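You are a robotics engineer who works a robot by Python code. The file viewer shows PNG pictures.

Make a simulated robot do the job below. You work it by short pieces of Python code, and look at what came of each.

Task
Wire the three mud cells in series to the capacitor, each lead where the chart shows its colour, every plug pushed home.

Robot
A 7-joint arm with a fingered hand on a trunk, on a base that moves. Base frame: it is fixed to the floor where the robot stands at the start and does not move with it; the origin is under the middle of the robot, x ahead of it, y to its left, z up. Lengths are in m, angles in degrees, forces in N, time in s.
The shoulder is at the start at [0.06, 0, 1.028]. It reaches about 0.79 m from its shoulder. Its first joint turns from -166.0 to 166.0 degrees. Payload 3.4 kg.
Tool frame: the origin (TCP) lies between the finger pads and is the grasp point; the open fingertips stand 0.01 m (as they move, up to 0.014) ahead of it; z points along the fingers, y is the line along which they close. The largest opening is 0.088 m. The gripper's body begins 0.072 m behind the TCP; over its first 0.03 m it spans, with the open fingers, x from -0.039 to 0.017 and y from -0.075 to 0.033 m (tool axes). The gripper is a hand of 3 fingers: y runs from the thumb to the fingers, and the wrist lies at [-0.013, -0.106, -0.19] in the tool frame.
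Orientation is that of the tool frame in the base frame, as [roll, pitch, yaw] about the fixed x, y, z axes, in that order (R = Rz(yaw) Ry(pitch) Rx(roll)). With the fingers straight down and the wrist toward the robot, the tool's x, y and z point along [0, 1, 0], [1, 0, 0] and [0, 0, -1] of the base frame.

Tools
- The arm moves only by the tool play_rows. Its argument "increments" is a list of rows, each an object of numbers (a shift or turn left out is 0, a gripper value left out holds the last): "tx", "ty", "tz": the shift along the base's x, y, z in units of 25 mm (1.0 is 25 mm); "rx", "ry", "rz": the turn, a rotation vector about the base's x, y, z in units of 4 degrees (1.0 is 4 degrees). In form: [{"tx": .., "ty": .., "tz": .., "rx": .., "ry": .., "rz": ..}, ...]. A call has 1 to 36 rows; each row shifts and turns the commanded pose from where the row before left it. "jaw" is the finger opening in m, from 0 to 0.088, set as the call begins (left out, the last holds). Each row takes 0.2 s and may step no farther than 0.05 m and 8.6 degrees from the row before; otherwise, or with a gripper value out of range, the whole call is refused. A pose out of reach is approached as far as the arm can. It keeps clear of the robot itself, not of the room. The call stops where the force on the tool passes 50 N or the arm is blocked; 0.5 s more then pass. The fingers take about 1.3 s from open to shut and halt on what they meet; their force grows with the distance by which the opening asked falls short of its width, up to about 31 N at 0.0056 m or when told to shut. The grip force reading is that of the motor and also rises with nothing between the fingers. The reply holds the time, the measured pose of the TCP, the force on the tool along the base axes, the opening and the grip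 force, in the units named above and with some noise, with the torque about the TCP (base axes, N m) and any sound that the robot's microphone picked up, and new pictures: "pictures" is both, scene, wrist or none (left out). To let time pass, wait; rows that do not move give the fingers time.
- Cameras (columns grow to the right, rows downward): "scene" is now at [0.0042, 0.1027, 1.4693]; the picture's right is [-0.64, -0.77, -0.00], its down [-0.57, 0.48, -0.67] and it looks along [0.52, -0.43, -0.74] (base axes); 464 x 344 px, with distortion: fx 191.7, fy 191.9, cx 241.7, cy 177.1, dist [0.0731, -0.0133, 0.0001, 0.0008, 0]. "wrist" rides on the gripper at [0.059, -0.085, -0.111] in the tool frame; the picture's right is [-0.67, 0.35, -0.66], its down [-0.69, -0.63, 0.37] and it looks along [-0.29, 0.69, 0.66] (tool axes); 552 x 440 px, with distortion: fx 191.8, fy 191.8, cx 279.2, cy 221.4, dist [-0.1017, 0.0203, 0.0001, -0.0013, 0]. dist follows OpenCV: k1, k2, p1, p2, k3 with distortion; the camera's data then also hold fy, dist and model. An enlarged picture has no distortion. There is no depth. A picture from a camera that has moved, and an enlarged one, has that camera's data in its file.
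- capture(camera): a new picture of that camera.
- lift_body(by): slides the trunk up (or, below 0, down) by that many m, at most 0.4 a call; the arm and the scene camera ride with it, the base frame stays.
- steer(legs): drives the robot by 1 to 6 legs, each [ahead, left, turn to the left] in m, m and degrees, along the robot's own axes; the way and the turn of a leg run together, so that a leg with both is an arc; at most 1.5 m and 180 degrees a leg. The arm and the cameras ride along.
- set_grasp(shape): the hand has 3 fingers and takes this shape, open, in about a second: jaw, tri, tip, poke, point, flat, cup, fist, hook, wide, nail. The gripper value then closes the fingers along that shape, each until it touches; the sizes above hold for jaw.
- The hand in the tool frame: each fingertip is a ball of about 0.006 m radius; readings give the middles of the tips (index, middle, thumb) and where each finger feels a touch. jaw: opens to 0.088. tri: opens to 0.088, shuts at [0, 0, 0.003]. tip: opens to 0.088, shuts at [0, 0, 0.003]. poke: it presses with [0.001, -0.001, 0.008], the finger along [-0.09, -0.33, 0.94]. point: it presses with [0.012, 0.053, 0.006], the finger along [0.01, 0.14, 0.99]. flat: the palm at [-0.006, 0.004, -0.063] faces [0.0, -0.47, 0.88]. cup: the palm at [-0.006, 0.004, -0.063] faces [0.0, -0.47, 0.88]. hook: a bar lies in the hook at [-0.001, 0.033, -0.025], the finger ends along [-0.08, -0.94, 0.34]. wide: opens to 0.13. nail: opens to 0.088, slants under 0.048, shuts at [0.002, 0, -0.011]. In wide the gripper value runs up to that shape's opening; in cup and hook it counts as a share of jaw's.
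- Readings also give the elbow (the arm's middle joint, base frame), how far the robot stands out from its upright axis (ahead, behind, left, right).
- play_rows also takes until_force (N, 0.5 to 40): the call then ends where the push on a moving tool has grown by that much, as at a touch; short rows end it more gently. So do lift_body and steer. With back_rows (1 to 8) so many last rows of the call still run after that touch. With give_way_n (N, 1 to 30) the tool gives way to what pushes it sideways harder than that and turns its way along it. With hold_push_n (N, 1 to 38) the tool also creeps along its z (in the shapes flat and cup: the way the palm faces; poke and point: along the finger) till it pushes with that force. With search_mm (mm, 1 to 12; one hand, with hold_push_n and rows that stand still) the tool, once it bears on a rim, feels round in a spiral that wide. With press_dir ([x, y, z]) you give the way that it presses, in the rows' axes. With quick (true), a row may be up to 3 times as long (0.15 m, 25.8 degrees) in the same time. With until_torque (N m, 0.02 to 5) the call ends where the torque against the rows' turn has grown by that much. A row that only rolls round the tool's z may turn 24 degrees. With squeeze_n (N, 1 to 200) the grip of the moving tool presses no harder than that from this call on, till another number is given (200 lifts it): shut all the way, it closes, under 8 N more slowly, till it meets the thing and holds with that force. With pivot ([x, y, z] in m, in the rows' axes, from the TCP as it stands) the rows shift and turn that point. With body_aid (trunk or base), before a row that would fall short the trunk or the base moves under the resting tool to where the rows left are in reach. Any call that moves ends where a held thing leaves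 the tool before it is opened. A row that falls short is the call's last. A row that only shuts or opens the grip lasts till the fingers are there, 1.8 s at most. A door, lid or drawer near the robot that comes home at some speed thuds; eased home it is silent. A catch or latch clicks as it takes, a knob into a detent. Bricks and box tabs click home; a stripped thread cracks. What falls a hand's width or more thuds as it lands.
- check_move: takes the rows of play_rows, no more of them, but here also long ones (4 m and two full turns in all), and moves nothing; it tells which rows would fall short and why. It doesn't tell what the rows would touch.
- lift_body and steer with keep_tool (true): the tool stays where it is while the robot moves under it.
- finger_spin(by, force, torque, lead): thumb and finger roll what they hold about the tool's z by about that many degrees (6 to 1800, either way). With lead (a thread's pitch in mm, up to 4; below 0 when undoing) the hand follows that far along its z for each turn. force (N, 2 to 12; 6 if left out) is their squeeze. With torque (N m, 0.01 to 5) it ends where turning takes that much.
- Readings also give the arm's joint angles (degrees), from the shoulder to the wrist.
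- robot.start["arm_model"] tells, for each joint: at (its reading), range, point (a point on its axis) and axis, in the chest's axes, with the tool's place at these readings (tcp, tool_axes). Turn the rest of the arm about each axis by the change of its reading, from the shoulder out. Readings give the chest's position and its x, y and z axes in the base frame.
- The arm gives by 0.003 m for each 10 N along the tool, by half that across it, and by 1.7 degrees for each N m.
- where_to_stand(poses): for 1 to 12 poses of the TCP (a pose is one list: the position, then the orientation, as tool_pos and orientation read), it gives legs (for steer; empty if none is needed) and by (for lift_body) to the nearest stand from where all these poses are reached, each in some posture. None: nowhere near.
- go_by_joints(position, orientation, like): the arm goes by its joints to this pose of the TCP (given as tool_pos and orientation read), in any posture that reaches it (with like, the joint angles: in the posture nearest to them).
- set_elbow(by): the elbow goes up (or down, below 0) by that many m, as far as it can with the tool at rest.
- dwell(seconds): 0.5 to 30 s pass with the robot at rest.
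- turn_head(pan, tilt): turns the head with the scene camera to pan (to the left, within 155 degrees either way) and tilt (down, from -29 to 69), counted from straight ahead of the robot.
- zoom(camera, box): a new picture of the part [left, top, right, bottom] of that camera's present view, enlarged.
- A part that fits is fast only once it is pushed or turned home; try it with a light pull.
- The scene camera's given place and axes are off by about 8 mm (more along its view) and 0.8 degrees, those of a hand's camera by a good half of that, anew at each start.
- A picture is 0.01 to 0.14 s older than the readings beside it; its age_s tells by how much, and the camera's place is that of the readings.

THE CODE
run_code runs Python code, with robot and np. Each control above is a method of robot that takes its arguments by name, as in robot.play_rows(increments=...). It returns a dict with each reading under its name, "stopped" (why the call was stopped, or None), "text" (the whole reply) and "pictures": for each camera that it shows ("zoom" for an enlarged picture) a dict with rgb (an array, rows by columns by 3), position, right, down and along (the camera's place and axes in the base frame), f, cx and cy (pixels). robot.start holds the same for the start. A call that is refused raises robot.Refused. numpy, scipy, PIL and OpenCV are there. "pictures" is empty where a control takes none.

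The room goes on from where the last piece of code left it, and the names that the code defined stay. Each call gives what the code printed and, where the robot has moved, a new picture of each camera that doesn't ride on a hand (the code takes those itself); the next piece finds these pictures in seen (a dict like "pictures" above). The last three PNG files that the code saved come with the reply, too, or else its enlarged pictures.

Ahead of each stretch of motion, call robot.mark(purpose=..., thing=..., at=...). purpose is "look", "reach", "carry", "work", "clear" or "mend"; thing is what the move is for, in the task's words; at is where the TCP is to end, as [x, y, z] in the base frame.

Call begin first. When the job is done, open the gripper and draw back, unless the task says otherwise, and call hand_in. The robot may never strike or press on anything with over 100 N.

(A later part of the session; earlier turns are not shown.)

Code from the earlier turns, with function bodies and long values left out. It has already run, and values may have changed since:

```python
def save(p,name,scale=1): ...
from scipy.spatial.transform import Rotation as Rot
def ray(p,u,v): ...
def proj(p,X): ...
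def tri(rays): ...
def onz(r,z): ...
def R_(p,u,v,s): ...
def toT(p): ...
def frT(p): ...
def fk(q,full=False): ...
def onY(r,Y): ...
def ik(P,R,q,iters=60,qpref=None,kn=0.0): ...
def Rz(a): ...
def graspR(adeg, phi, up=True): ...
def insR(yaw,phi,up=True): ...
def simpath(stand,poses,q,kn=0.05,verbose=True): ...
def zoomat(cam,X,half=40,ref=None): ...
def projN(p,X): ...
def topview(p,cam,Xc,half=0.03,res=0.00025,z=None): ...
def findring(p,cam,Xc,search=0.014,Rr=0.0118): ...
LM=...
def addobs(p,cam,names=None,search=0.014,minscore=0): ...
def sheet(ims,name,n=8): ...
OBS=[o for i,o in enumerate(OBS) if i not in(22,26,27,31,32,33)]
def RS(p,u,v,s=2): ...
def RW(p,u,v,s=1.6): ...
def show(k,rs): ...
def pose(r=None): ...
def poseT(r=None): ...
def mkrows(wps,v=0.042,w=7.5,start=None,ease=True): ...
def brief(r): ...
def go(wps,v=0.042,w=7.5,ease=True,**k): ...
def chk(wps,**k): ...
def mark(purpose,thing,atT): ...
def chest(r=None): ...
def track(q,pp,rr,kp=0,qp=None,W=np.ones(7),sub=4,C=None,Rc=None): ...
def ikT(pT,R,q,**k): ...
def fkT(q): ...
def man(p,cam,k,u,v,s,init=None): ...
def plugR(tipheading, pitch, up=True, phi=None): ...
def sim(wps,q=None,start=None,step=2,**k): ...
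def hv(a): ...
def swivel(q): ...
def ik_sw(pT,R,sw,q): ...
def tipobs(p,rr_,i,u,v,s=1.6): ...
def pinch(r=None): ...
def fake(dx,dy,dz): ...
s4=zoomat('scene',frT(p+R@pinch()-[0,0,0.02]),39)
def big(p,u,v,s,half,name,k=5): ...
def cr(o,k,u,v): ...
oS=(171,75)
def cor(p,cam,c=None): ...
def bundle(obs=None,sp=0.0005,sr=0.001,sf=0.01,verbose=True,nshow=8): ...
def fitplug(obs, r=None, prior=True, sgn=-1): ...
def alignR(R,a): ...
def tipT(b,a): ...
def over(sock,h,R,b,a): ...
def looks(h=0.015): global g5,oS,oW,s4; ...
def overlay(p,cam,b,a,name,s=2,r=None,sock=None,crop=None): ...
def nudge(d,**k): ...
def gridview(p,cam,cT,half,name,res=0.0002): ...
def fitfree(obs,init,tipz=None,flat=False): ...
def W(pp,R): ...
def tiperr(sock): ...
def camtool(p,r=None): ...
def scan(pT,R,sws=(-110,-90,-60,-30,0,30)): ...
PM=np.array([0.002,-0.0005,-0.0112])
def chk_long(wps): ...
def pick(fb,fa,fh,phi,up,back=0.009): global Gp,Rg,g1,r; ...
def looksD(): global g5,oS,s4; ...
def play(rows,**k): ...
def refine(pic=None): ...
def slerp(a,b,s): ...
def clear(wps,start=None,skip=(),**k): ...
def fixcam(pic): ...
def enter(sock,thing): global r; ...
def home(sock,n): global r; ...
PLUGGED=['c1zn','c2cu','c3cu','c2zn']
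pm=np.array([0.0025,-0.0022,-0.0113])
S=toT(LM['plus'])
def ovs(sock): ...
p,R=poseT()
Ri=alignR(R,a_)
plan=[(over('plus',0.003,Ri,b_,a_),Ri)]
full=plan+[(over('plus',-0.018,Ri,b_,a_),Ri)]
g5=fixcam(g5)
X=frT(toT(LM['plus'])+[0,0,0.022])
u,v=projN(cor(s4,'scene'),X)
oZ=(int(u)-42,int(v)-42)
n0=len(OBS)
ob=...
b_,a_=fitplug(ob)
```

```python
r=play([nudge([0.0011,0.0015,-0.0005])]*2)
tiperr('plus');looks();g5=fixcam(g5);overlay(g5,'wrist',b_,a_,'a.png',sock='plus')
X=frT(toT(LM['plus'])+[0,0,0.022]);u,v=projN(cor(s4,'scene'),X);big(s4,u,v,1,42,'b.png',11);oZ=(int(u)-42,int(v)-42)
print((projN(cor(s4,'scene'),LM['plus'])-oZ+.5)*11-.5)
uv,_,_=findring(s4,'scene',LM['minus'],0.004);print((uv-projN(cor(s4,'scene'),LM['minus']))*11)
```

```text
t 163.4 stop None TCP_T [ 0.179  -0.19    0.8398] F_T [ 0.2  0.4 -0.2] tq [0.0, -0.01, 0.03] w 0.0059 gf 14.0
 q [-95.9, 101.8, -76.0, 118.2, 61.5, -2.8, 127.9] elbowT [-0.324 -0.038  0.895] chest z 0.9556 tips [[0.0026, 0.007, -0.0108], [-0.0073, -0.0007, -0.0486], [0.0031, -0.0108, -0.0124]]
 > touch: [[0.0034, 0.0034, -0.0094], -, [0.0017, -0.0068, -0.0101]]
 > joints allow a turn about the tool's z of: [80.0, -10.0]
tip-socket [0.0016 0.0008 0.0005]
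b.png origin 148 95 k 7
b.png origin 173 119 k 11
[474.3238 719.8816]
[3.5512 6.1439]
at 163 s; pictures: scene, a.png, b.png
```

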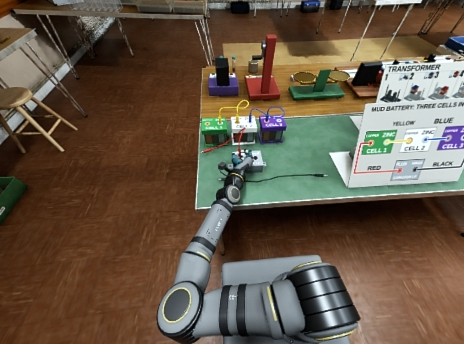

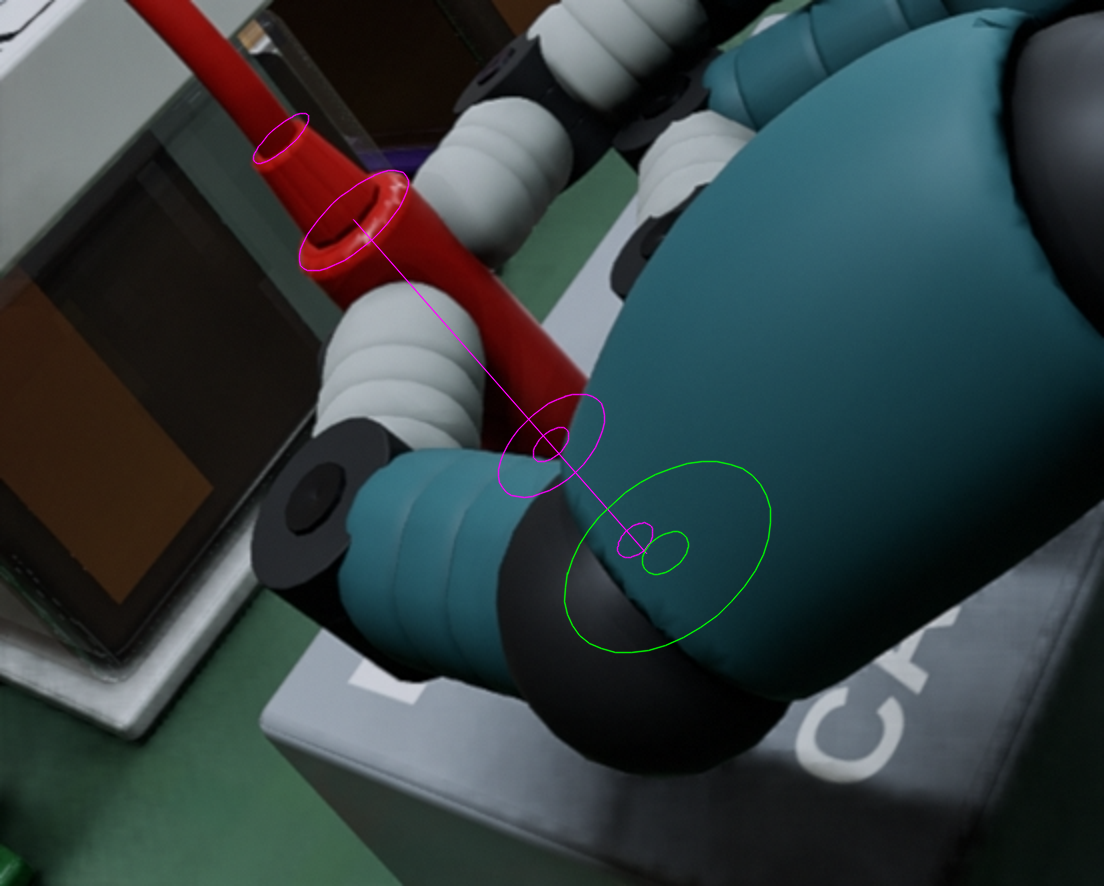

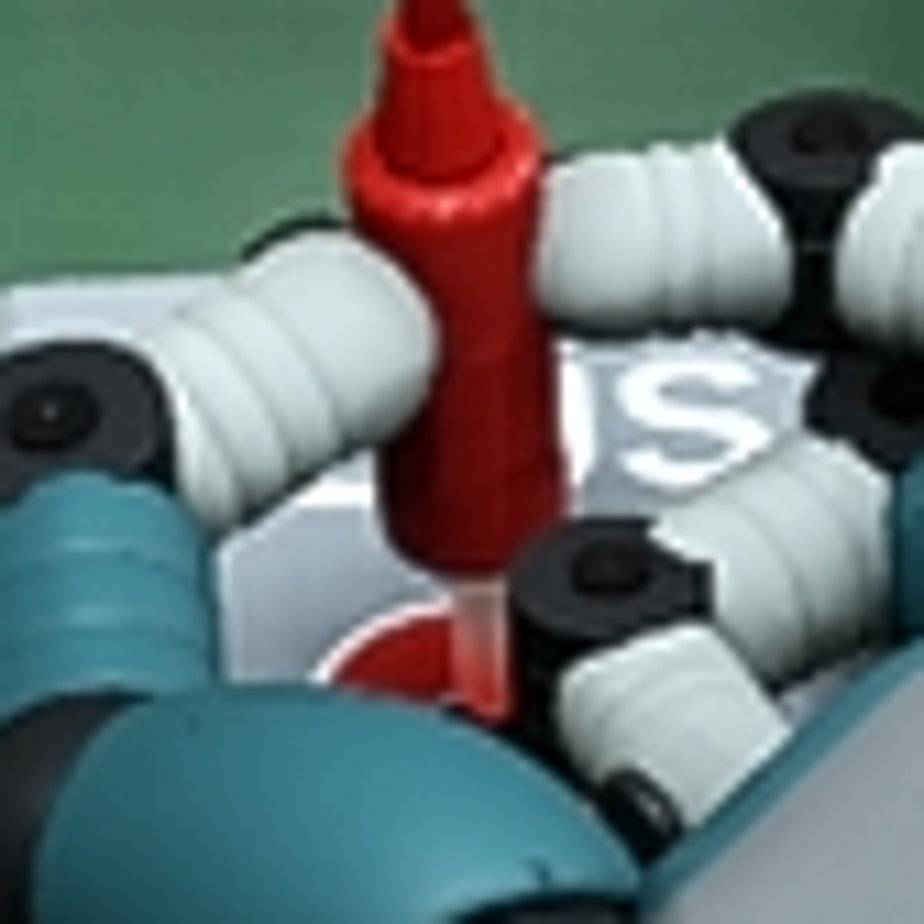

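```python
r=play([nudge([0.0002,0.0004,-0.0015])]+[nudge([0,0,-0.0017])]*4,until_force=3.5)
tiperr('plus');looks();g5=fixcam(g5);overlay(g5,'wrist',b_,a_,'a.png',sock='plus')
X=frT(toT(LM['plus'])+[0,0,0.022]);u,v=projN(cor(s4,'scene'),X);big(s4,u,v,1,42,'b.png',11);oZ=(int(u)-42,int(v)-42)
```

```text
t 165.4 stop stopped in row 5: the force on the tool changed by as much as was asked; the commanded pose now lies on the row's line, as far along as the tool got TCP_T [ 0.1795 -0.1892  0.8316] F_T [-0.5 -0.  -0.4] tq [0.05, -0.04, 0.0] w 0.005 gf 23.3
 q [-96.1, 104.2, -75.8, 117.3, 62.9, -1.6, 128.6] elbowT [-0.322 -0.041  0.884] chest z 0.9556 tips [[0.0026, 0.007, -0.0108], [-0.0073, -0.0007, -0.0486], [0.0031, -0.0108, -0.0124]]
 > touch: [[0.0022, 0.0042, -0.0101], -, [0.0017, -0.0062, -0.0104]]
 > joints allow a turn about the tool's z of: [80.0, 0.0]
 > stopped in row 5: the force on the tool changed by as much as was asked; the commanded pose now lies on the row's line, as far along as the tool got
tip-socket [ 0.0021  0.0015 -0.0078]
b.png origin 149 95 k 7
b.png origin 175 111 k 11
at 165 s; pictures: scene, a.png, b.png
```

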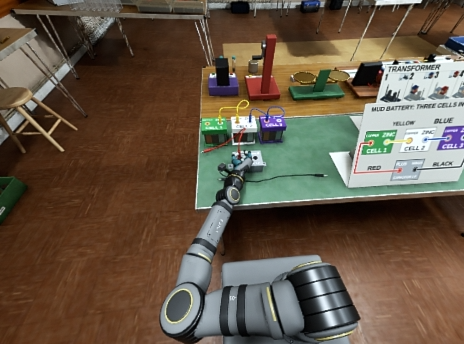

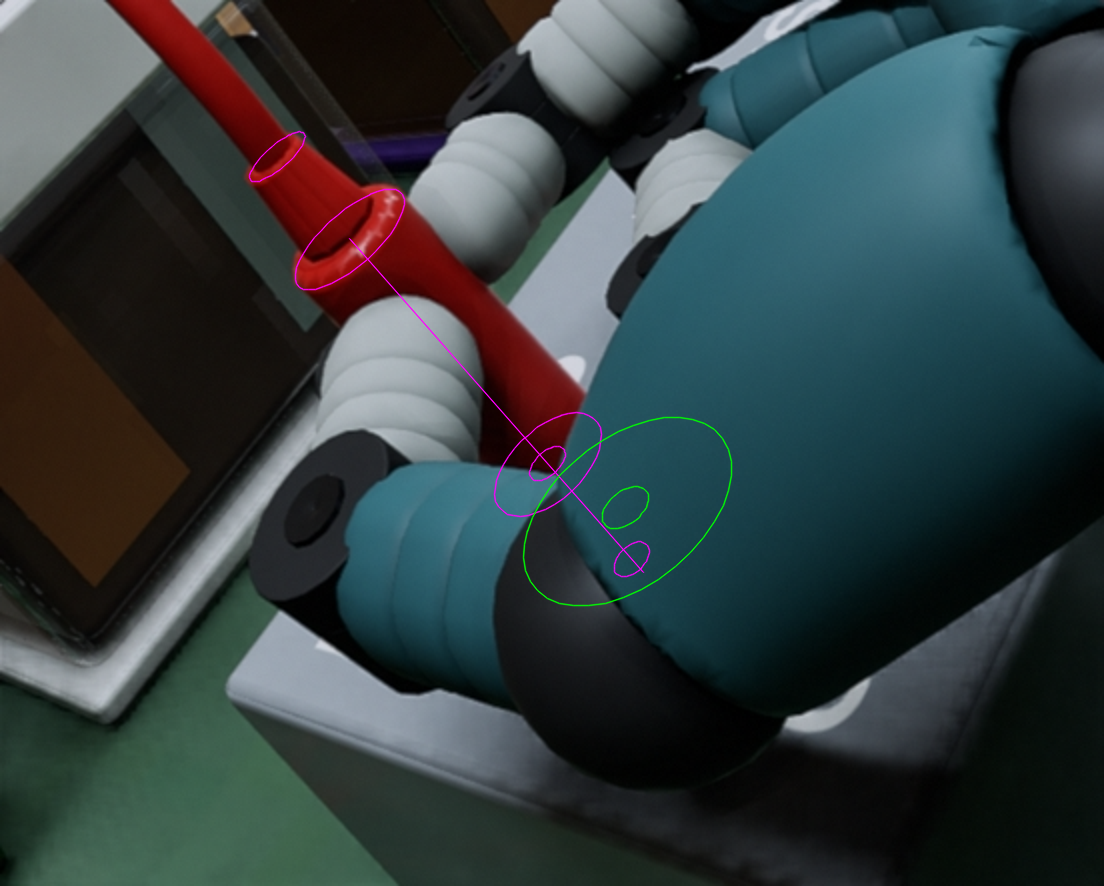

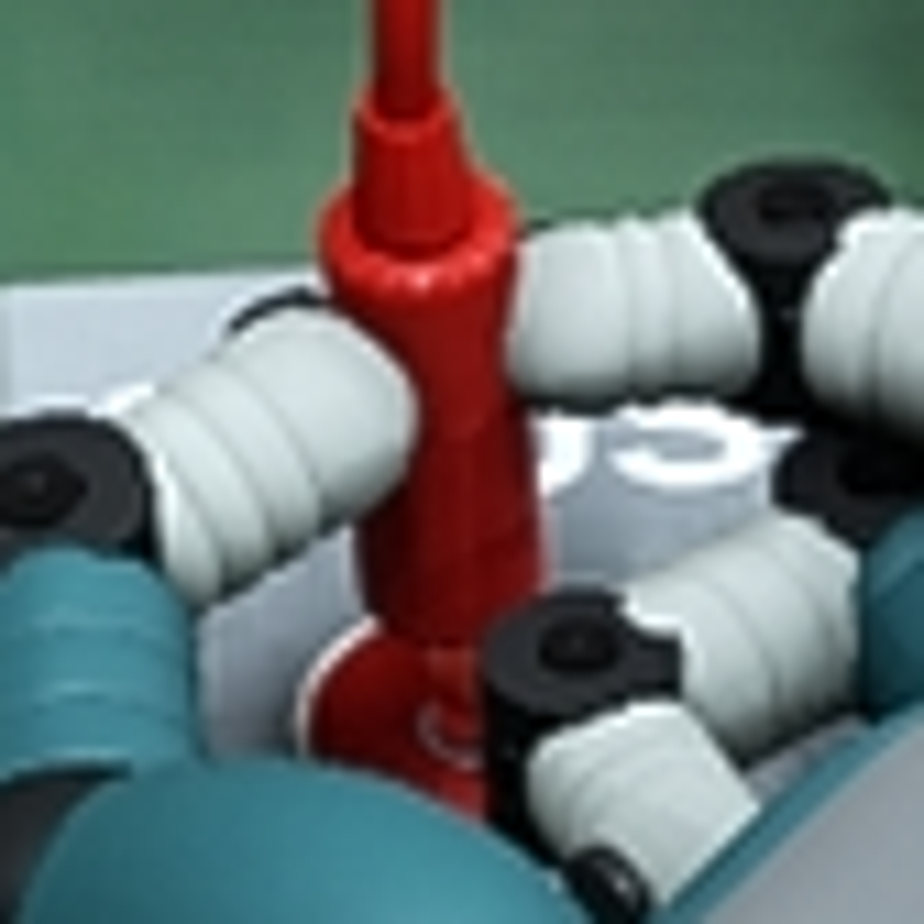

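```python
p,R=poseT();hp=b_+a_*0.009;print(p+R@hp-S)
R2=Rot.from_rotvec(np.radians(-7)*R[:,1]).as_matrix()@R
if R2[2,2]>R[2,2]:R2=Rot.from_rotvec(np.radians(7)*R[:,1]).as_matrix()@R
h=(p+R@hp-S)[2]
r=go([(S+[0.0008,0.0003,h-0.002]-R2@hp,R2)],v=0.002,w=2.5,ease=False,until_force=12)
home('plus',7)
looks()
```

```text
[0.0036 0.0032 0.0292]
t 166.7 stop None TCP_T [ 0.1757 -0.193   0.8302] F_T [ 1.5 -0.6  2. ] tq [-0.01, -0.01, 0.03] w 0.004 gf 31.0
 q [-93.7, 91.5, -73.9, 119.1, 54.5, -4.2, 122.5] elbowT [-0.315 -0.03   0.941] chest z 0.9556 tips [[0.0025, 0.0063, -0.0115], [-0.0074, -0.0018, -0.0488], [0.0027, -0.011, -0.0113]]
 > touch: [[0.002, 0.0034, -0.0081], -, [0.0014, -0.0072, -0.0081]]
 > joints allow a turn about the tool's z of: [360.0, -20.0]
t 169.0 stop None TCP_T [ 0.1754 -0.1932  0.8187] F_T [ 0.7 -0.8  8.4] tq [0.03, 0.03, -0.01] w 0.0031 gf 31.0
 q [-93.9, 94.6, -73.1, 118.2, 56.5, -3.5, 123.4] elbowT [-0.316 -0.03   0.923] chest z 0.9545 tips [[0.0025, 0.0063, -0.0115], [-0.0074, -0.0018, -0.0488], [0.0043, -0.0102, -0.0118]]
 > mean force: [0.73, -1.55, 8.0]
 > touch: [[0.0021, 0.0035, -0.0078], -, [0.0033, -0.0071, -0.0088]]
 > joints allow a turn about the tool's z of: [360.0, -10.0]
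 > heard: snap
tip-socket [-0.0058 -0.0033 -0.0193]
t 170.3 stop None TCP_T [ 0.1752 -0.1912  0.8213] F_T [ 1.1  3.1 -7.5] tq [0.04, -0.11, 0.02] w 0.002 gf 31.1
 q [-94.0, 93.5, -73.4, 118.5, 56.0, -3.7, 123.0] elbowT [-0.317 -0.033  0.93 ] chest z 0.9555 tips [[0.0037, 0.007, -0.0114], [-0.0074, -0.0018, -0.0488], [0.0016, -0.0102, -0.0114]]
 > mean force: [1.2, 0.54, -6.47]
 > touch: [[0.0017, 0.004, -0.0086], -, [0.0003, -0.006, -0.0084]]
 > joints allow a turn about the tool's z of: [360.0, -20.0]
tip-socket [-0.0061 -0.0013 -0.0166]
b.png origin 148 95 k 7
at 170 s; pictures: scene, a.png, b.png
```

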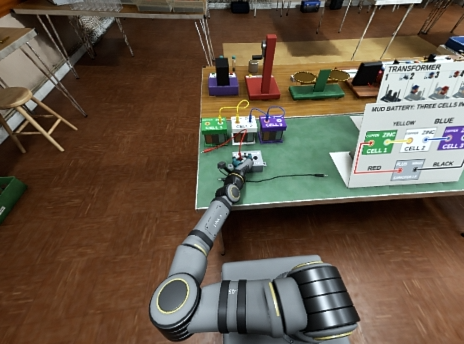

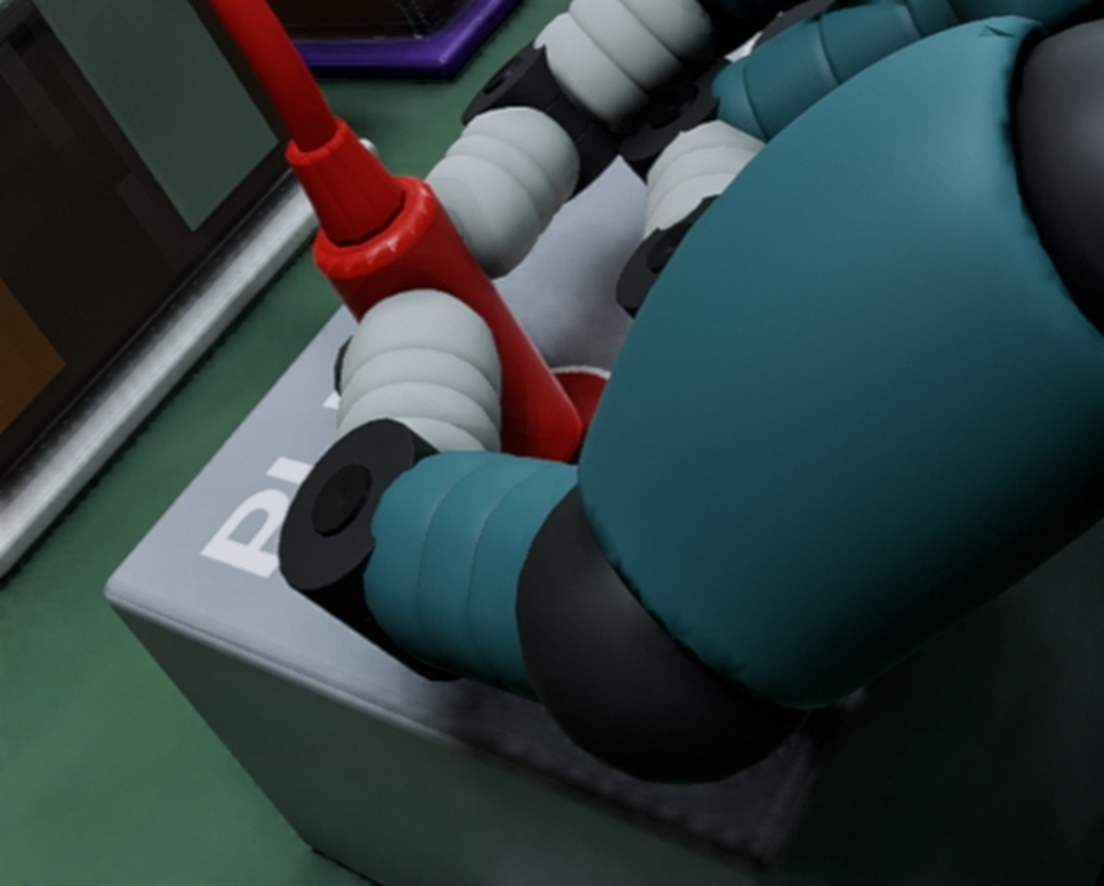

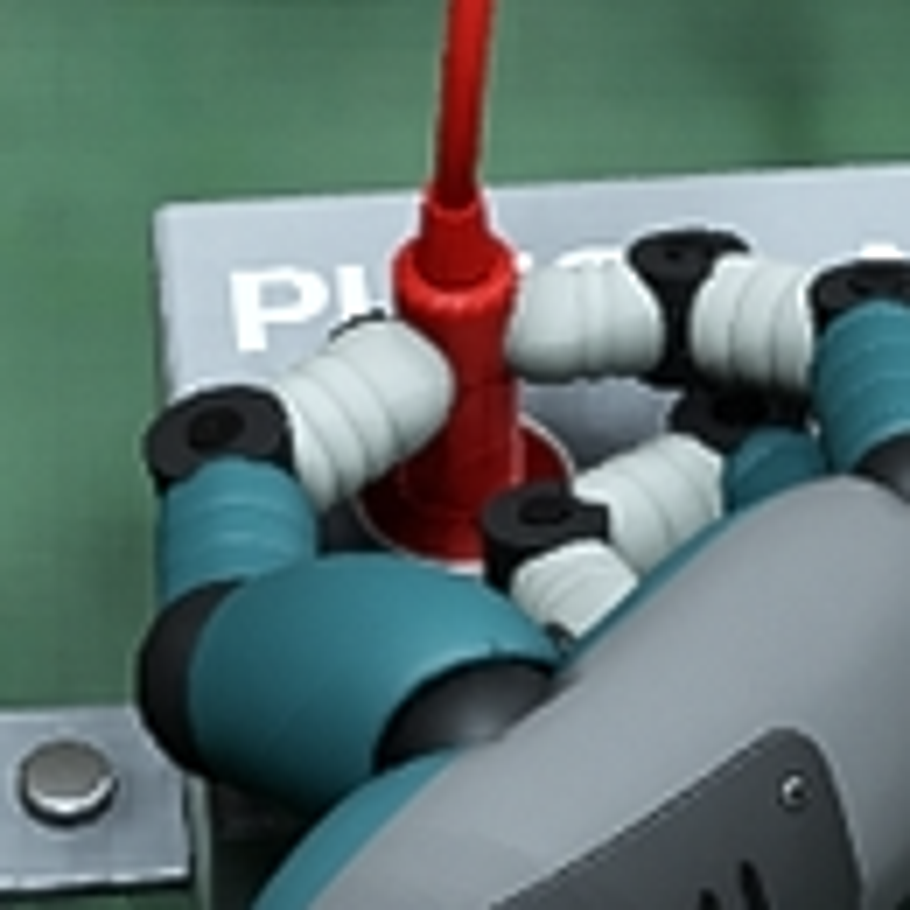

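```python
XT=frT((0.235,-0.055,0.77));t1=zoomat('scene',XT,39);u,v=projN(cor(t1,'scene'),XT);big(t1,u,v,1,65,'a.png',7);oT=(int(u)-65,int(v)-65)
t2=zoomat('scene',frT((0.22,-0.15,0.83)),55);save(t2,'b.png',2)
w=fixcam(robot.capture(camera='wrist')['pictures']['wrist']);save(w,'c.png',1.6)
```

```text
a.png origin 143 95 k 7
at 170 s; pictures: a.png, b.png, c.png
```

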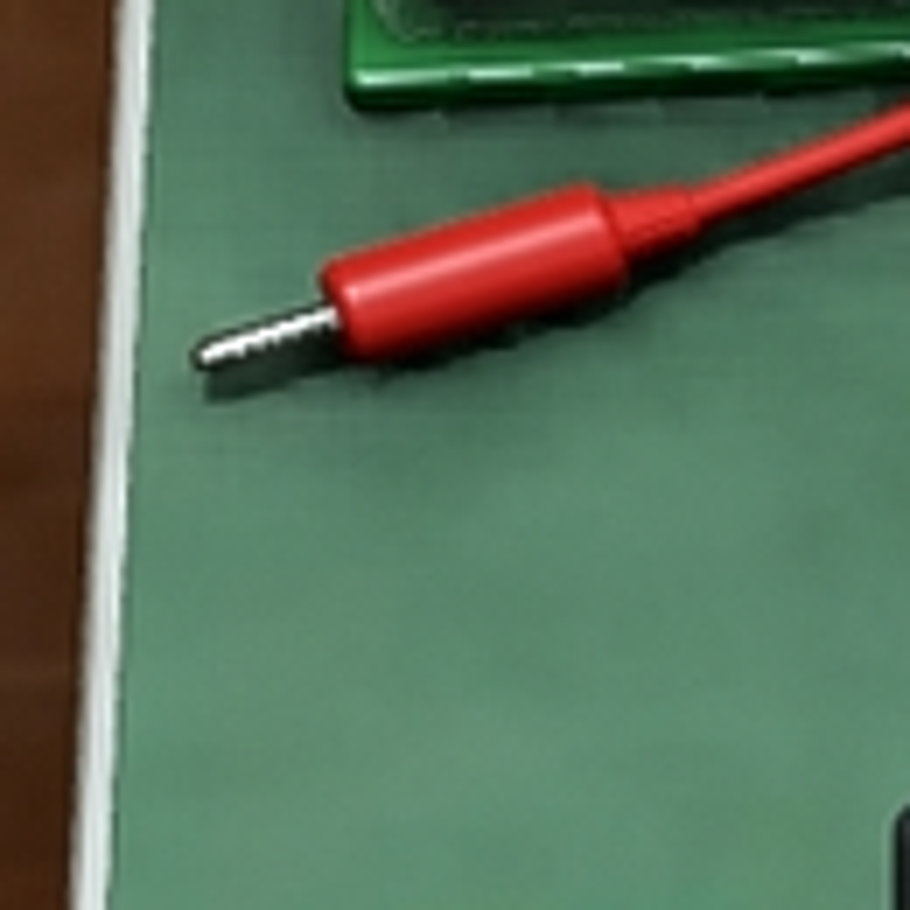

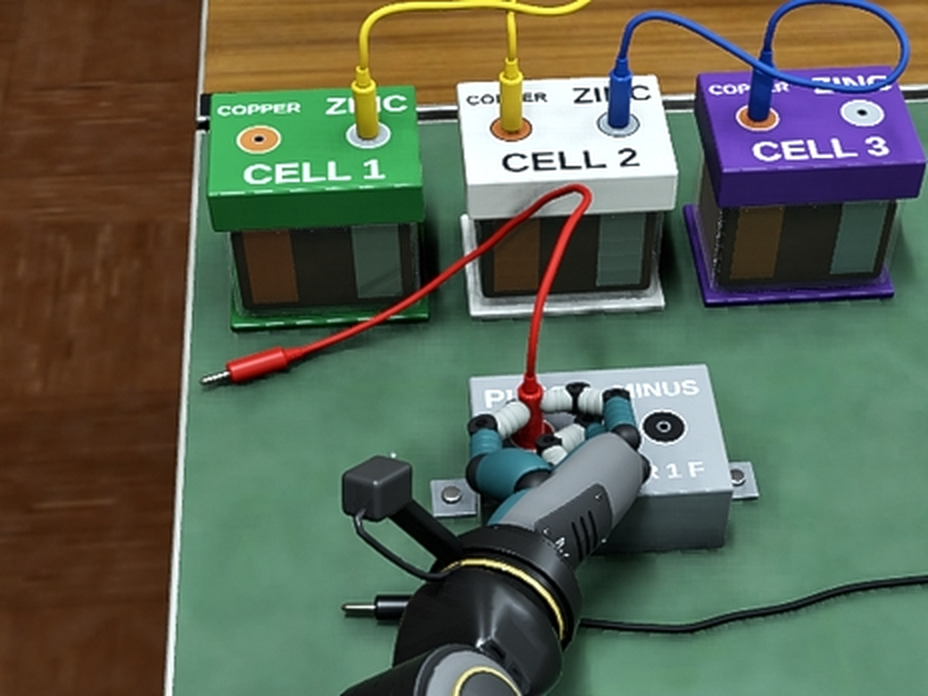

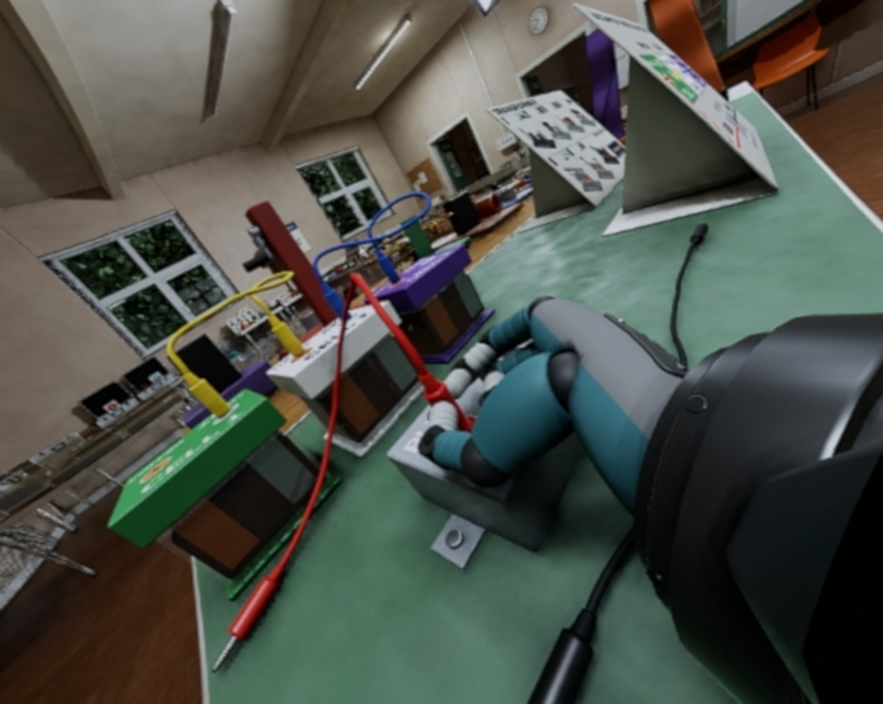

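```python
obS=[(t1,'scene',k,*cr(oT,7,*uv),1) for k,uv in {'sr':(694,208),'bb':(611,231),'bf':(341,313),'tip':(192,359)}.items()]
fb,fa,fh,fp=fitfree(obS,(0.265,-0.07,0.766,110),flat=True)
show('apex',[RS(t2,580,187),RW(w,355,277)])
show('blue loop far',[RS(t2,905,45),RW(w,429,200)])
g7=fixcam(zoomat('wrist',frT((0.29,-0.07,0.79)),90));save(g7,'a.png',1.6)
XT=frT((0.30,-0.07,0.79));t3=zoomat('scene',XT,39);u,v=projN(cor(t3,'scene'),XT);big(t3,u,v,1,90,'b.png',5);oJ=(int(u)-90,int(v)-90)
gv=gridview(g7,'wrist',(0.28,-0.07,0.764),0.06,'c.png',res=0.00015)
```

```text
back [ 0.2714 -0.0695  0.766 ] heading 109.1 pitch 0.0 tip [ 0.2563 -0.0261  0.766 ] cost 0.8
apex [ 0.2358 -0.2229  0.8945] [3.3, 3.3]
blue loop far [ 0.3017 -0.3877  0.9164] [3.5, 3.5]
b.png origin 119 68 k 5
at 170 s; pictures: a.png, b.png, c.png
```

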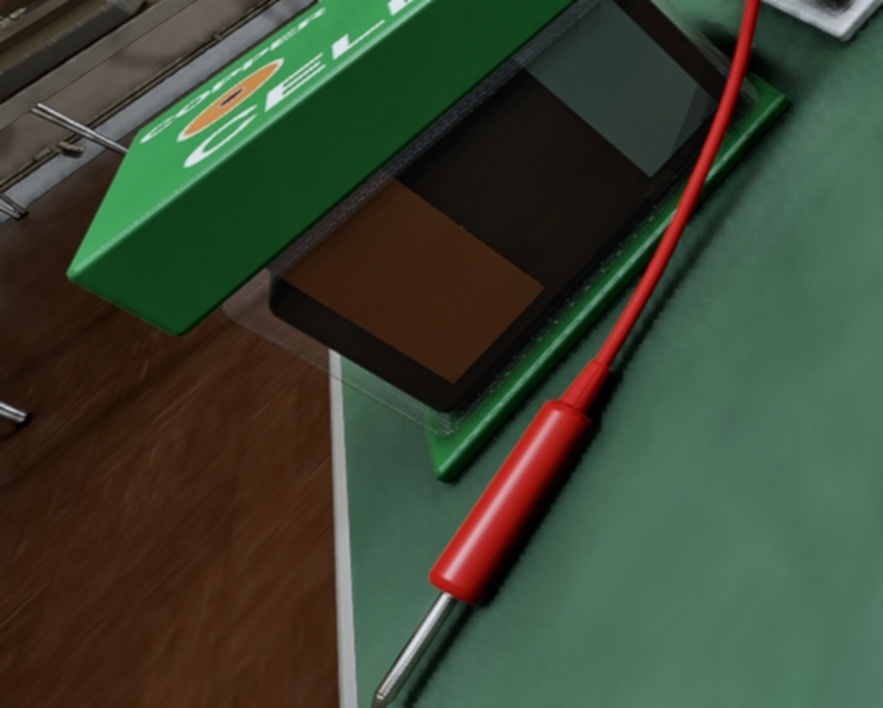

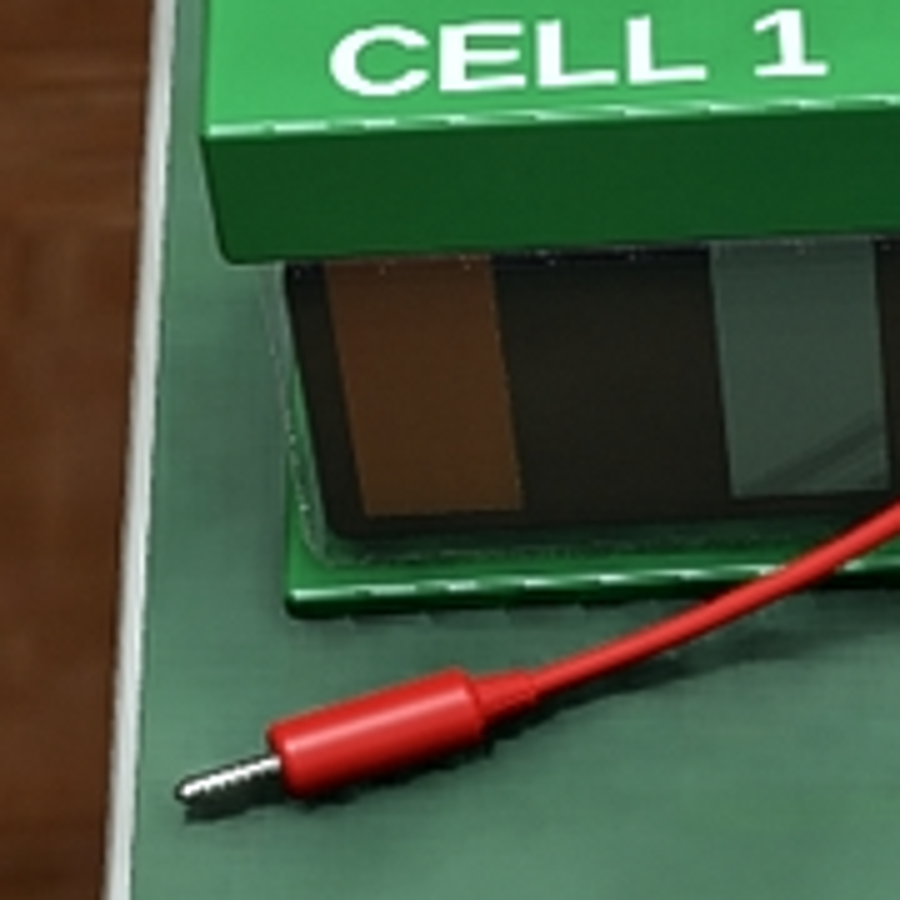

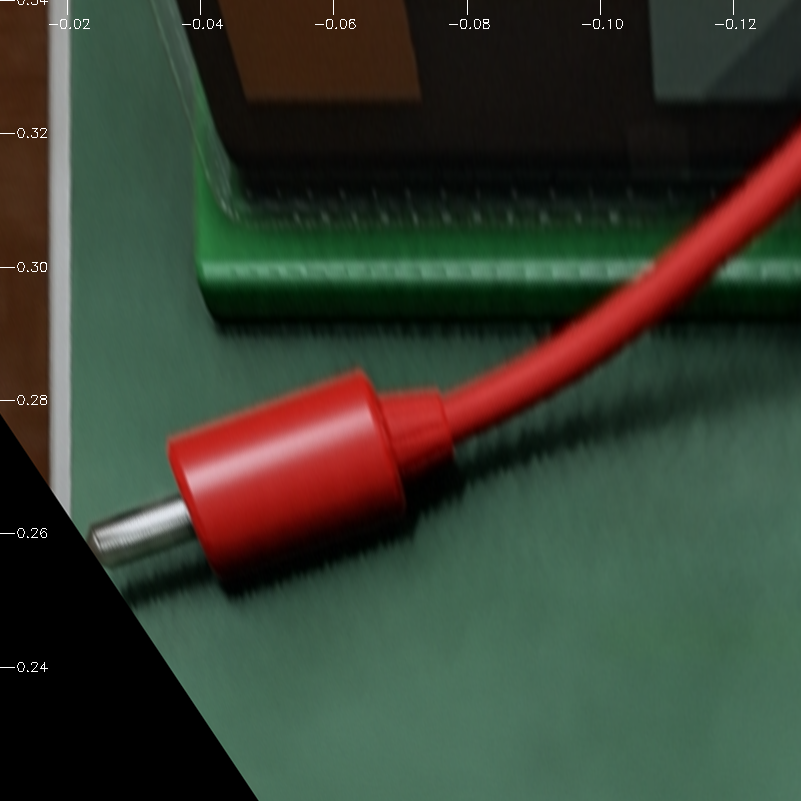

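```python
P,R=pose();g5f=fixcam(g5)
def tl(X):return R.T@(X-P)
for n,(a,b) in {'thumb IP':((212,428),(342,498)),'idx DIP':((677,257),(500,82)),'mid DIP':((545,512),(660,255)),'mid PIP':((740,410),(685,103))}.items():
    X,e=tri([ray(cor(s4,'scene'),*cr(oS,7,*a)),RW(g5f,*b,2)]);print(n,tl(X),e)
def onx(uv,x,pic=s4):
    o,d=ray(cor(pic,'scene'),*uv);o=tl(o);d=R.T@d;return o+d*(x-o[0])/d[0]
print('idx PIP cap',onx(cr(oS,7,868,290),0.011))
big(s4,oS[0]+85,oS[1]+65,1,85,'a.png',6);oH=(oS[0],oS[1]-20)
```

```text
thumb IP [ 0.0062 -0.0282 -0.0165] [0.2, 0.2]
idx DIP [ 0.0074  0.0202 -0.0122] [0.1, 0.1]
mid DIP [-0.0025 -0.0016 -0.0323] [0.2, 0.2]
mid PIP [-0.0025  0.0203 -0.0266] [0.5, 0.5]
idx PIP cap [ 0.011   0.0323 -0.0327]
a.png origin 148 75 k 6
at 170 s; pictures: a.png
```

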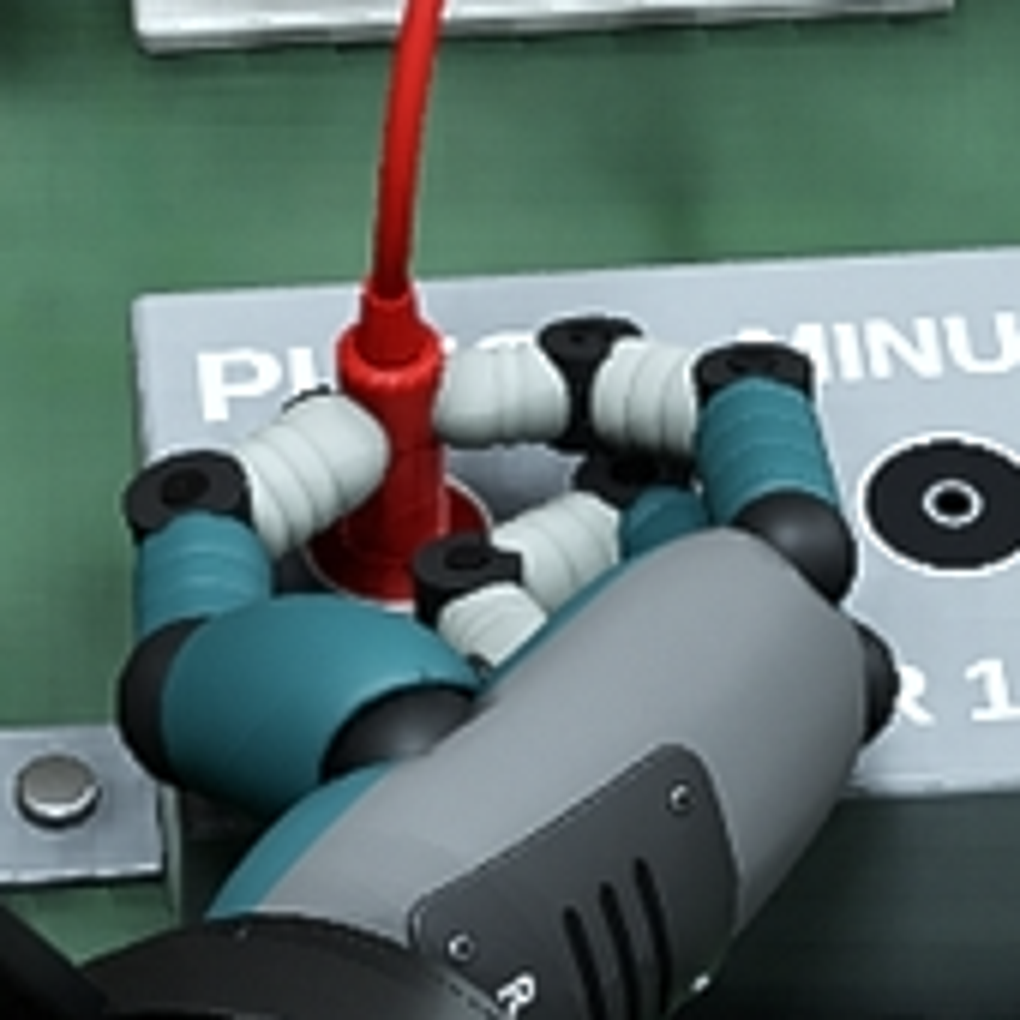

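```python
o6=(148,75)
print('idx PIP',onx(cr(o6,6,755,362),0.009),'idx MCP',onx(cr(o6,6,792,550),0.005),'mid MCP',onx(cr(o6,6,840,675),-0.011),'palm edge',onx(cr(o6,6,850,740),0.0),'thumb MCP',onx(cr(o6,6,195,700),0.002))
def handpts(op):
    # op 0 shut on a plug, 1 open by 0.022
    J={'tip':((0.003,0.007+0.0096*op,-0.011),0.006),'dip':((0.002,0.020+0.009*op,-0.012-0.002*op),0.007),'pip':((0.003,0.033+0.005*op,-0.030-0.003*op),0.007),'mcp':((0.005,0.027,-0.060),0.009),
       'mdip':((-0.008,-0.002+0.003*op,-0.030+0.005*op),0.007),'mpip':((-0.008,0.020+0.005*op,-0.027),0.007),'mmcp':((-0.012,0.027,-0.058),0.009),'back':((-0.004,0.008,-0.085),0.018)}
    out=[]
    for a,b in(('tip','dip'),('dip','pip'),('pip','mcp'),('mdip','mpip'),('mpip','mmcp'),('mcp','back'),('mmcp','back')):
        for s in np.linspace(0,1,5):out.append((np.array(J[a][0])*(1-s)+np.array(J[b][0])*s,J[a][1]*(1-s)+J[b][1]*s,a if s<.5 else b))
    return np.array([o[0] for o in out]),np.array([o[1] for o in out]),[o[2] for o in out]
C1=[((0.296,-0.15,0.76),(0.38,-0.041,0.765),0),((0.301+.004,-0.145,0.76),(0.375,-0.045-.004,0.835),0.004),((0.296,-0.15,0.829),(0.38,-0.040,0.856),0)]
def cl1(Pn,R,op):
    X,rad,nm=handpts(op);X=Pn+(X-PM)@R.T;best=(9,'')
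    for i,(lo,hi,rr_) in enumerate(C1):
        d=np.linalg.norm(np.maximum(np.maximum(np.array(lo)-X,X-np.array(hi)),0),axis=1)-rad-rr_
        if d.min()<best[0]:best=(d.min(),nm[d.argmin()]+str(i))
    return best
for s in(0.010,0.014):
  for psi in(0,10,20,30):
    row=[]
    for phi in(0,10,20):
      for lam in(0,8):
        Rr=graspR(fh+psi,phi,False);ax=hv(fh+psi);Rl=Rot.from_rotvec(-np.radians(lam)*ax).as_matrix()
        if (Rl@Rr)[:,2]@Rr[:,1]<0:Rl=Rl.T
        Rr=Rl@Rr;Pn=fb+s*fa+[0,0,0.001]
        a=cl1(Pn-0.003*Rr[:,1],Rr,1);b=cl1(Pn+0.0017*Rr[:,1],Rr,0);m=min(a,b);row.append(f'phi{phi} l{lam}: {m[0]*1000:.0f} {m[1]}')
    print(s,psi,row)
```

```text
idx PIP [ 0.009   0.0348 -0.029 ] idx MCP [ 0.005   0.0268 -0.0595] mid MCP [-0.011   0.0299 -0.0618] palm edge [ 0.      0.0216 -0.088 ] thumb MCP [ 0.002  -0.0379 -0.0497]
0.01 0 ['phi0 l0: -8 mmcp1', 'phi0 l8: -4 pip1', 'phi10 l0: -11 mmcp1', 'phi10 l8: -5 pip1', 'phi20 l0: -13 mmcp1', 'phi20 l8: -8 mmcp1']
0.01 10 ['phi0 l0: -8 mmcp1', 'phi0 l8: -2 mmcp1', 'phi10 l0: -12 mmcp1', 'phi10 l8: -7 mmcp1', 'phi20 l0: -14 mmcp1', 'phi20 l8: -11 mmcp1']
0.01 20 ['phi0 l0: -8 mmcp1', 'phi0 l8: -2 mmcp1', 'phi10 l0: -13 mmcp1', 'phi10 l8: -8 mmcp1', 'phi20 l0: -18 back2', 'phi20 l8: -13 mmcp1']
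0.01 30 ['phi0 l0: -6 back2', 'phi0 l8: -2 mmcp2', 'phi10 l0: -12 back2', 'phi10 l8: -8 back2', 'phi20 l0: -18 back2', 'phi20 l8: -15 back2']
0.014 0 ['phi0 l0: -7 mmcp1', 'phi0 l8: -2 pip1', 'phi10 l0: -10 mmcp1', 'phi10 l8: -4 pip1', 'phi20 l0: -12 mmcp1', 'phi20 l8: -7 mmcp1']
0.014 10 ['phi0 l0: -7 mmcp1', 'phi0 l8: -1 mmcp1', 'phi10 l0: -11 mmcp1', 'phi10 l8: -5 mmcp1', 'phi20 l0: -14 back2', 'phi20 l8: -9 mmcp1']
0.014 20 ['phi0 l0: -6 mmcp1', 'phi0 l8: -1 mmcp1', 'phi10 l0: -11 mmcp1', 'phi10 l8: -6 mmcp1', 'phi20 l0: -16 back2', 'phi20 l8: -11 mmcp1']
0.014 30 ['phi0 l0: -5 back2', 'phi0 l8: -1 mmcp2', 'phi10 l0: -11 back2', 'phi10 l8: -7 back2', 'phi20 l0: -18 back2', 'phi20 l8: -14 back2']
at 170 s; pictures: none, as the robot has not moved
```

```python
def Rlean(h,phi,lam):
    Rr=graspR(h,phi,False);Rl=Rot.from_rotvec(-np.radians(lam)*hv(h)).as_matrix()
    if (Rl@Rr)[:,2]@Rr[:,1]<0:Rl=Rl.T
    return Rl@Rr
for s in(0.009,0.012,0.015):
  for psi in(0,8,15):
    row=[]
    for phi in(-15,-25,-35):
      for lam in(0,5):
        Rr=Rlean(fh+psi,phi,lam);Pn=fb+s*fa+[0,0,0.001]
        a=cl1(Pn-0.002*Rr[:,1],Rr,1);b=cl1(Pn+0.0017*Rr[:,1],Rr,0);m=min(a,b);row.append(f'{phi},{lam}: {m[0]*1000:.0f} {m[1]}')
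    print(s,psi,row)
```

```text
0.009 0 ['-15,0: -4 mmcp1', '-15,5: -3 pip1', '-25,0: -2 dip0', '-25,5: -1 pip1', '-35,0: -2 dip0', '-35,5: -0 dip1']
0.009 8 ['-15,0: -3 mmcp1', '-15,5: 1 mmcp1', '-25,0: -1 dip0', '-25,5: 1 dip0', '-35,0: -1 dip0', '-35,5: 1 dip0']
0.009 15 ['-15,0: -1 mmcp1', '-15,5: 2 dip0', '-25,0: 0 dip0', '-25,5: 2 dip0', '-35,0: 0 dip0', '-35,5: 2 dip0']
0.012 0 ['-15,0: -3 mmcp1', '-15,5: -1 pip1', '-25,0: -2 dip0', '-25,5: 1 dip0', '-35,0: -2 dip0', '-35,5: 0 dip0']
0.012 8 ['-15,0: -2 mmcp1', '-15,5: 2 dip0', '-25,0: -1 dip0', '-25,5: 1 dip0', '-35,0: -1 dip0', '-35,5: 1 dip0']
0.012 15 ['-15,0: 1 mmcp2', '-15,5: 3 dip0', '-25,0: 1 dip0', '-25,5: 3 dip0', '-35,0: 1 dip0', '-35,5: 3 dip0']
0.015 0 ['-15,0: -2 mmcp1', '-15,5: 1 dip0', '-25,0: -1 dip0', '-25,5: 1 dip0', '-35,0: -1 dip0', '-35,5: 1 dip0']
0.015 8 ['-15,0: 0 mmcp2', '-15,5: 2 dip0', '-25,0: 0 dip0', '-25,5: 2 dip0', '-35,0: 0 dip0', '-35,5: 2 dip0']
0.015 15 ['-15,0: 2 mmcp2', '-15,5: 3 dip0', '-25,0: 2 dip0', '-25,5: 4 dip0', '-35,0: 2 dip0', '-35,5: 4 dip0']
at 170 s; pictures: none, as the robot has not moved
```

```python
import inspect
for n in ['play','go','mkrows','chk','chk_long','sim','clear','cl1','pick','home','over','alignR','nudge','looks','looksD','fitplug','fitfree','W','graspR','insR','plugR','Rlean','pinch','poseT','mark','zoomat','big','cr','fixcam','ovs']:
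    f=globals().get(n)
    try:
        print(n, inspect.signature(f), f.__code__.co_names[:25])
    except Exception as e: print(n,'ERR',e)
print(poseT()); print(PLUGGED); print(pm)
```

```text
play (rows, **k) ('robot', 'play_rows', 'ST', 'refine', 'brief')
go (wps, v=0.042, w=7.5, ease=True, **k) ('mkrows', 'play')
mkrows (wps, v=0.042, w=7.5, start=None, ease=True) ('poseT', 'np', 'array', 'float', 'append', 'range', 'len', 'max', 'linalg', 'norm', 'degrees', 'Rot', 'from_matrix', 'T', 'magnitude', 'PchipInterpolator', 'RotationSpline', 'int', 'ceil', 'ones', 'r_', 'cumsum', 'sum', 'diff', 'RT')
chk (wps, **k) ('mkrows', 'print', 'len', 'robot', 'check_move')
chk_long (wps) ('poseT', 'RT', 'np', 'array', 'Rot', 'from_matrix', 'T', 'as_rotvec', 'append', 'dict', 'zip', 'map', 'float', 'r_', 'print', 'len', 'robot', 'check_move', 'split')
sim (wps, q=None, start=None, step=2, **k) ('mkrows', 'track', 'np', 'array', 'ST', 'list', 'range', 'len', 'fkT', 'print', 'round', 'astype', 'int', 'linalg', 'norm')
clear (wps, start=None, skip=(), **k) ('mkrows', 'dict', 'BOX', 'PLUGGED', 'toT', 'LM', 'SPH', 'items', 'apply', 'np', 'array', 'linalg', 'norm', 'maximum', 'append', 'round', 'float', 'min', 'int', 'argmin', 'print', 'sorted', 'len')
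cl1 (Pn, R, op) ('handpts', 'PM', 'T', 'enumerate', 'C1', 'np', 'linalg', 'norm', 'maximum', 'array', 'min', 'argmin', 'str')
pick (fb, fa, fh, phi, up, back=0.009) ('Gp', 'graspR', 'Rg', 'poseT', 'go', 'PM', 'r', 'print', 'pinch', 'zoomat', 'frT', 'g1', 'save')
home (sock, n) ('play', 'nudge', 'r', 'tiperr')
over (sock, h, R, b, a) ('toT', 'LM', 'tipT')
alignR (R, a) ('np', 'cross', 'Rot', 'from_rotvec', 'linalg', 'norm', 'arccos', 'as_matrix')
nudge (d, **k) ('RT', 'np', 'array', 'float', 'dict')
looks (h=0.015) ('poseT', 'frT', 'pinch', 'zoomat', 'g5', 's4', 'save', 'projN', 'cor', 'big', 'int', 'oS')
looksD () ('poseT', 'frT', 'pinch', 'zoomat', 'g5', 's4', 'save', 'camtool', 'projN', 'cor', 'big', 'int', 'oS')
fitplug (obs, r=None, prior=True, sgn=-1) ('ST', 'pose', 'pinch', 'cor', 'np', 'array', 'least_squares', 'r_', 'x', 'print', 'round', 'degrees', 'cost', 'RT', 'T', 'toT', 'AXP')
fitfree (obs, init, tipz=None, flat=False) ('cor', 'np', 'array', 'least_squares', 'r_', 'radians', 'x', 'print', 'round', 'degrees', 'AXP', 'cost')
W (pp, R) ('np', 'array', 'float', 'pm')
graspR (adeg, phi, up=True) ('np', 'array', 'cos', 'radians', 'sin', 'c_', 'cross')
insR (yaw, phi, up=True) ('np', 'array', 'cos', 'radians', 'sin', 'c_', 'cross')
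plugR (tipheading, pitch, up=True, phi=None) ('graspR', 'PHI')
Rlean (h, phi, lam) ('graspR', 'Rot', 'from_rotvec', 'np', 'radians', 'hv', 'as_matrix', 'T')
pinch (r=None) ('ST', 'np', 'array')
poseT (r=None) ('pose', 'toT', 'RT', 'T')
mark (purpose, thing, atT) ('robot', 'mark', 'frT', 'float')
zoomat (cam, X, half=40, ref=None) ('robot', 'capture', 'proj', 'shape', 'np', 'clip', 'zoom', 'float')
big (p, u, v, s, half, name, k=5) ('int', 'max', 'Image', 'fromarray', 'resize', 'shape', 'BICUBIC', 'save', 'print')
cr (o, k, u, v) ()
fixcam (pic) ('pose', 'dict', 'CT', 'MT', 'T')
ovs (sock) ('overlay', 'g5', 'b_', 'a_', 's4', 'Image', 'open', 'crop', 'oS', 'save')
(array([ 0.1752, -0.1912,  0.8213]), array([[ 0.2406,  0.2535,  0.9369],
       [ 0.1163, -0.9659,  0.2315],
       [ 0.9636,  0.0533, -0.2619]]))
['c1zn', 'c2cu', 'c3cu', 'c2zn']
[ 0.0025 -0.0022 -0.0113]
at 170 s; pictures: none, as the robot has not moved
```

```python
p,R=poseT()
tgt=p-0.045*R[:,2]+np.array([0,0,0.004])
mark('clear','red plug in the capacitor plus socket',tgt)
r=play([{}],jaw=0.022)
PLUGGED.append('plus')
r=go([(tgt,R)],v=0.012)
print(poseT()[0], r['stopped'])
z1=zoomat('scene',frT(np.array([0.22,-0.13,0.80])),55)
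save(z1,'a.png')
```

```text
t 172.0 stop None TCP_T [ 0.1756 -0.1911  0.8228] F_T [0.4 0.2 0.8] tq [0.0, 0.0, -0.01] w 0.0225 gf 0.0
 q [-94.0, 93.6, -73.5, 118.5, 56.1, -3.5, 122.9] elbowT [-0.317 -0.033  0.93 ] chest z 0.9561 tips [[0.0022, 0.0175, -0.0113], [-0.0067, -0.0039, -0.0419], [0.0007, -0.0188, -0.0112]]
 > mean force: [-0.05, 0.15, -1.89]
 > joints allow a turn about the tool's z of: [360.0, -10.0]
t 173.7 stop None TCP_T [ 0.1324 -0.2026  0.8365] F_T [-0.5 -0.1 -0.4] tq [0.02, -0.02, 0.0] w 0.0225 gf 0.1
 q [-101.1, 86.8, -72.0, 129.7, 54.3, -7.9, 121.8] elbowT [-0.351 -0.029  0.958] chest z 0.9561 tips [[0.0022, 0.0175, -0.0113], [-0.0082, -0.0038, -0.0395], [0.0007, -0.0188, -0.0112]]
 > joints allow a turn about the tool's z of: [360.0, -20.0]
[ 0.1324 -0.2026  0.8365] None
at 174 s; pictures: scene, a.png
```

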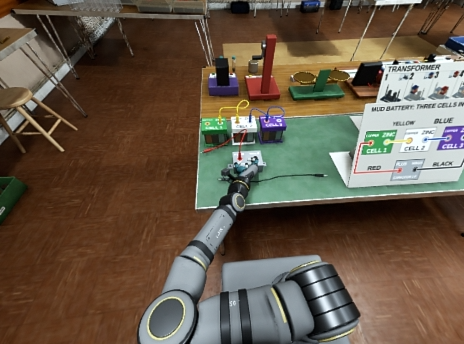

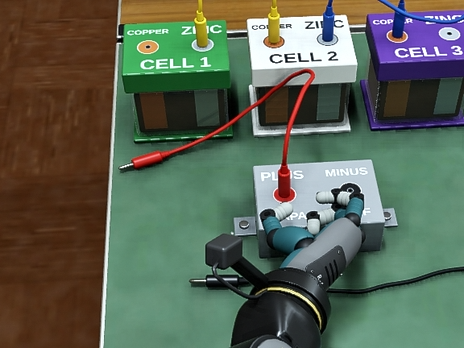

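```python
s1=zoomat('scene',frT(np.array([0.262,-0.055,0.766])),20)
save(s1,'a.png')
w1=zoomat('wrist',frT(np.array([0.262,-0.055,0.766])),40)
save(w1,'b.png')
w0=robot.capture(camera='wrist')['pictures']['wrist']; save(w0,'c.png')
print(s1['rgb'].shape,w1['rgb'].shape)
print(fb,fa,fh)
for pic,cam in((s1,'scene'),(w1,'wrist')):
    try:
        print(cam,[np.round(projN(cor(pic,cam),frT(fb+fa*s)),1) for s in (0,0.03,0.046)])
    except Exception as e: print(e)
```

```text
(348, 464, 3) (443, 552, 3)
[ 0.2714 -0.0695  0.766 ] [-0.3276  0.9448 -0.0004] 109.12556757679755
scene [array([227. , 127.9]), array([152.8, 150.2]), array([112.7, 162.2])]
wrist [array([374.9,  67. ]), array([243.7, 253.8]), array([160.2, 372.7])]
at 174 s; pictures: a.png, b.png, c.png
```

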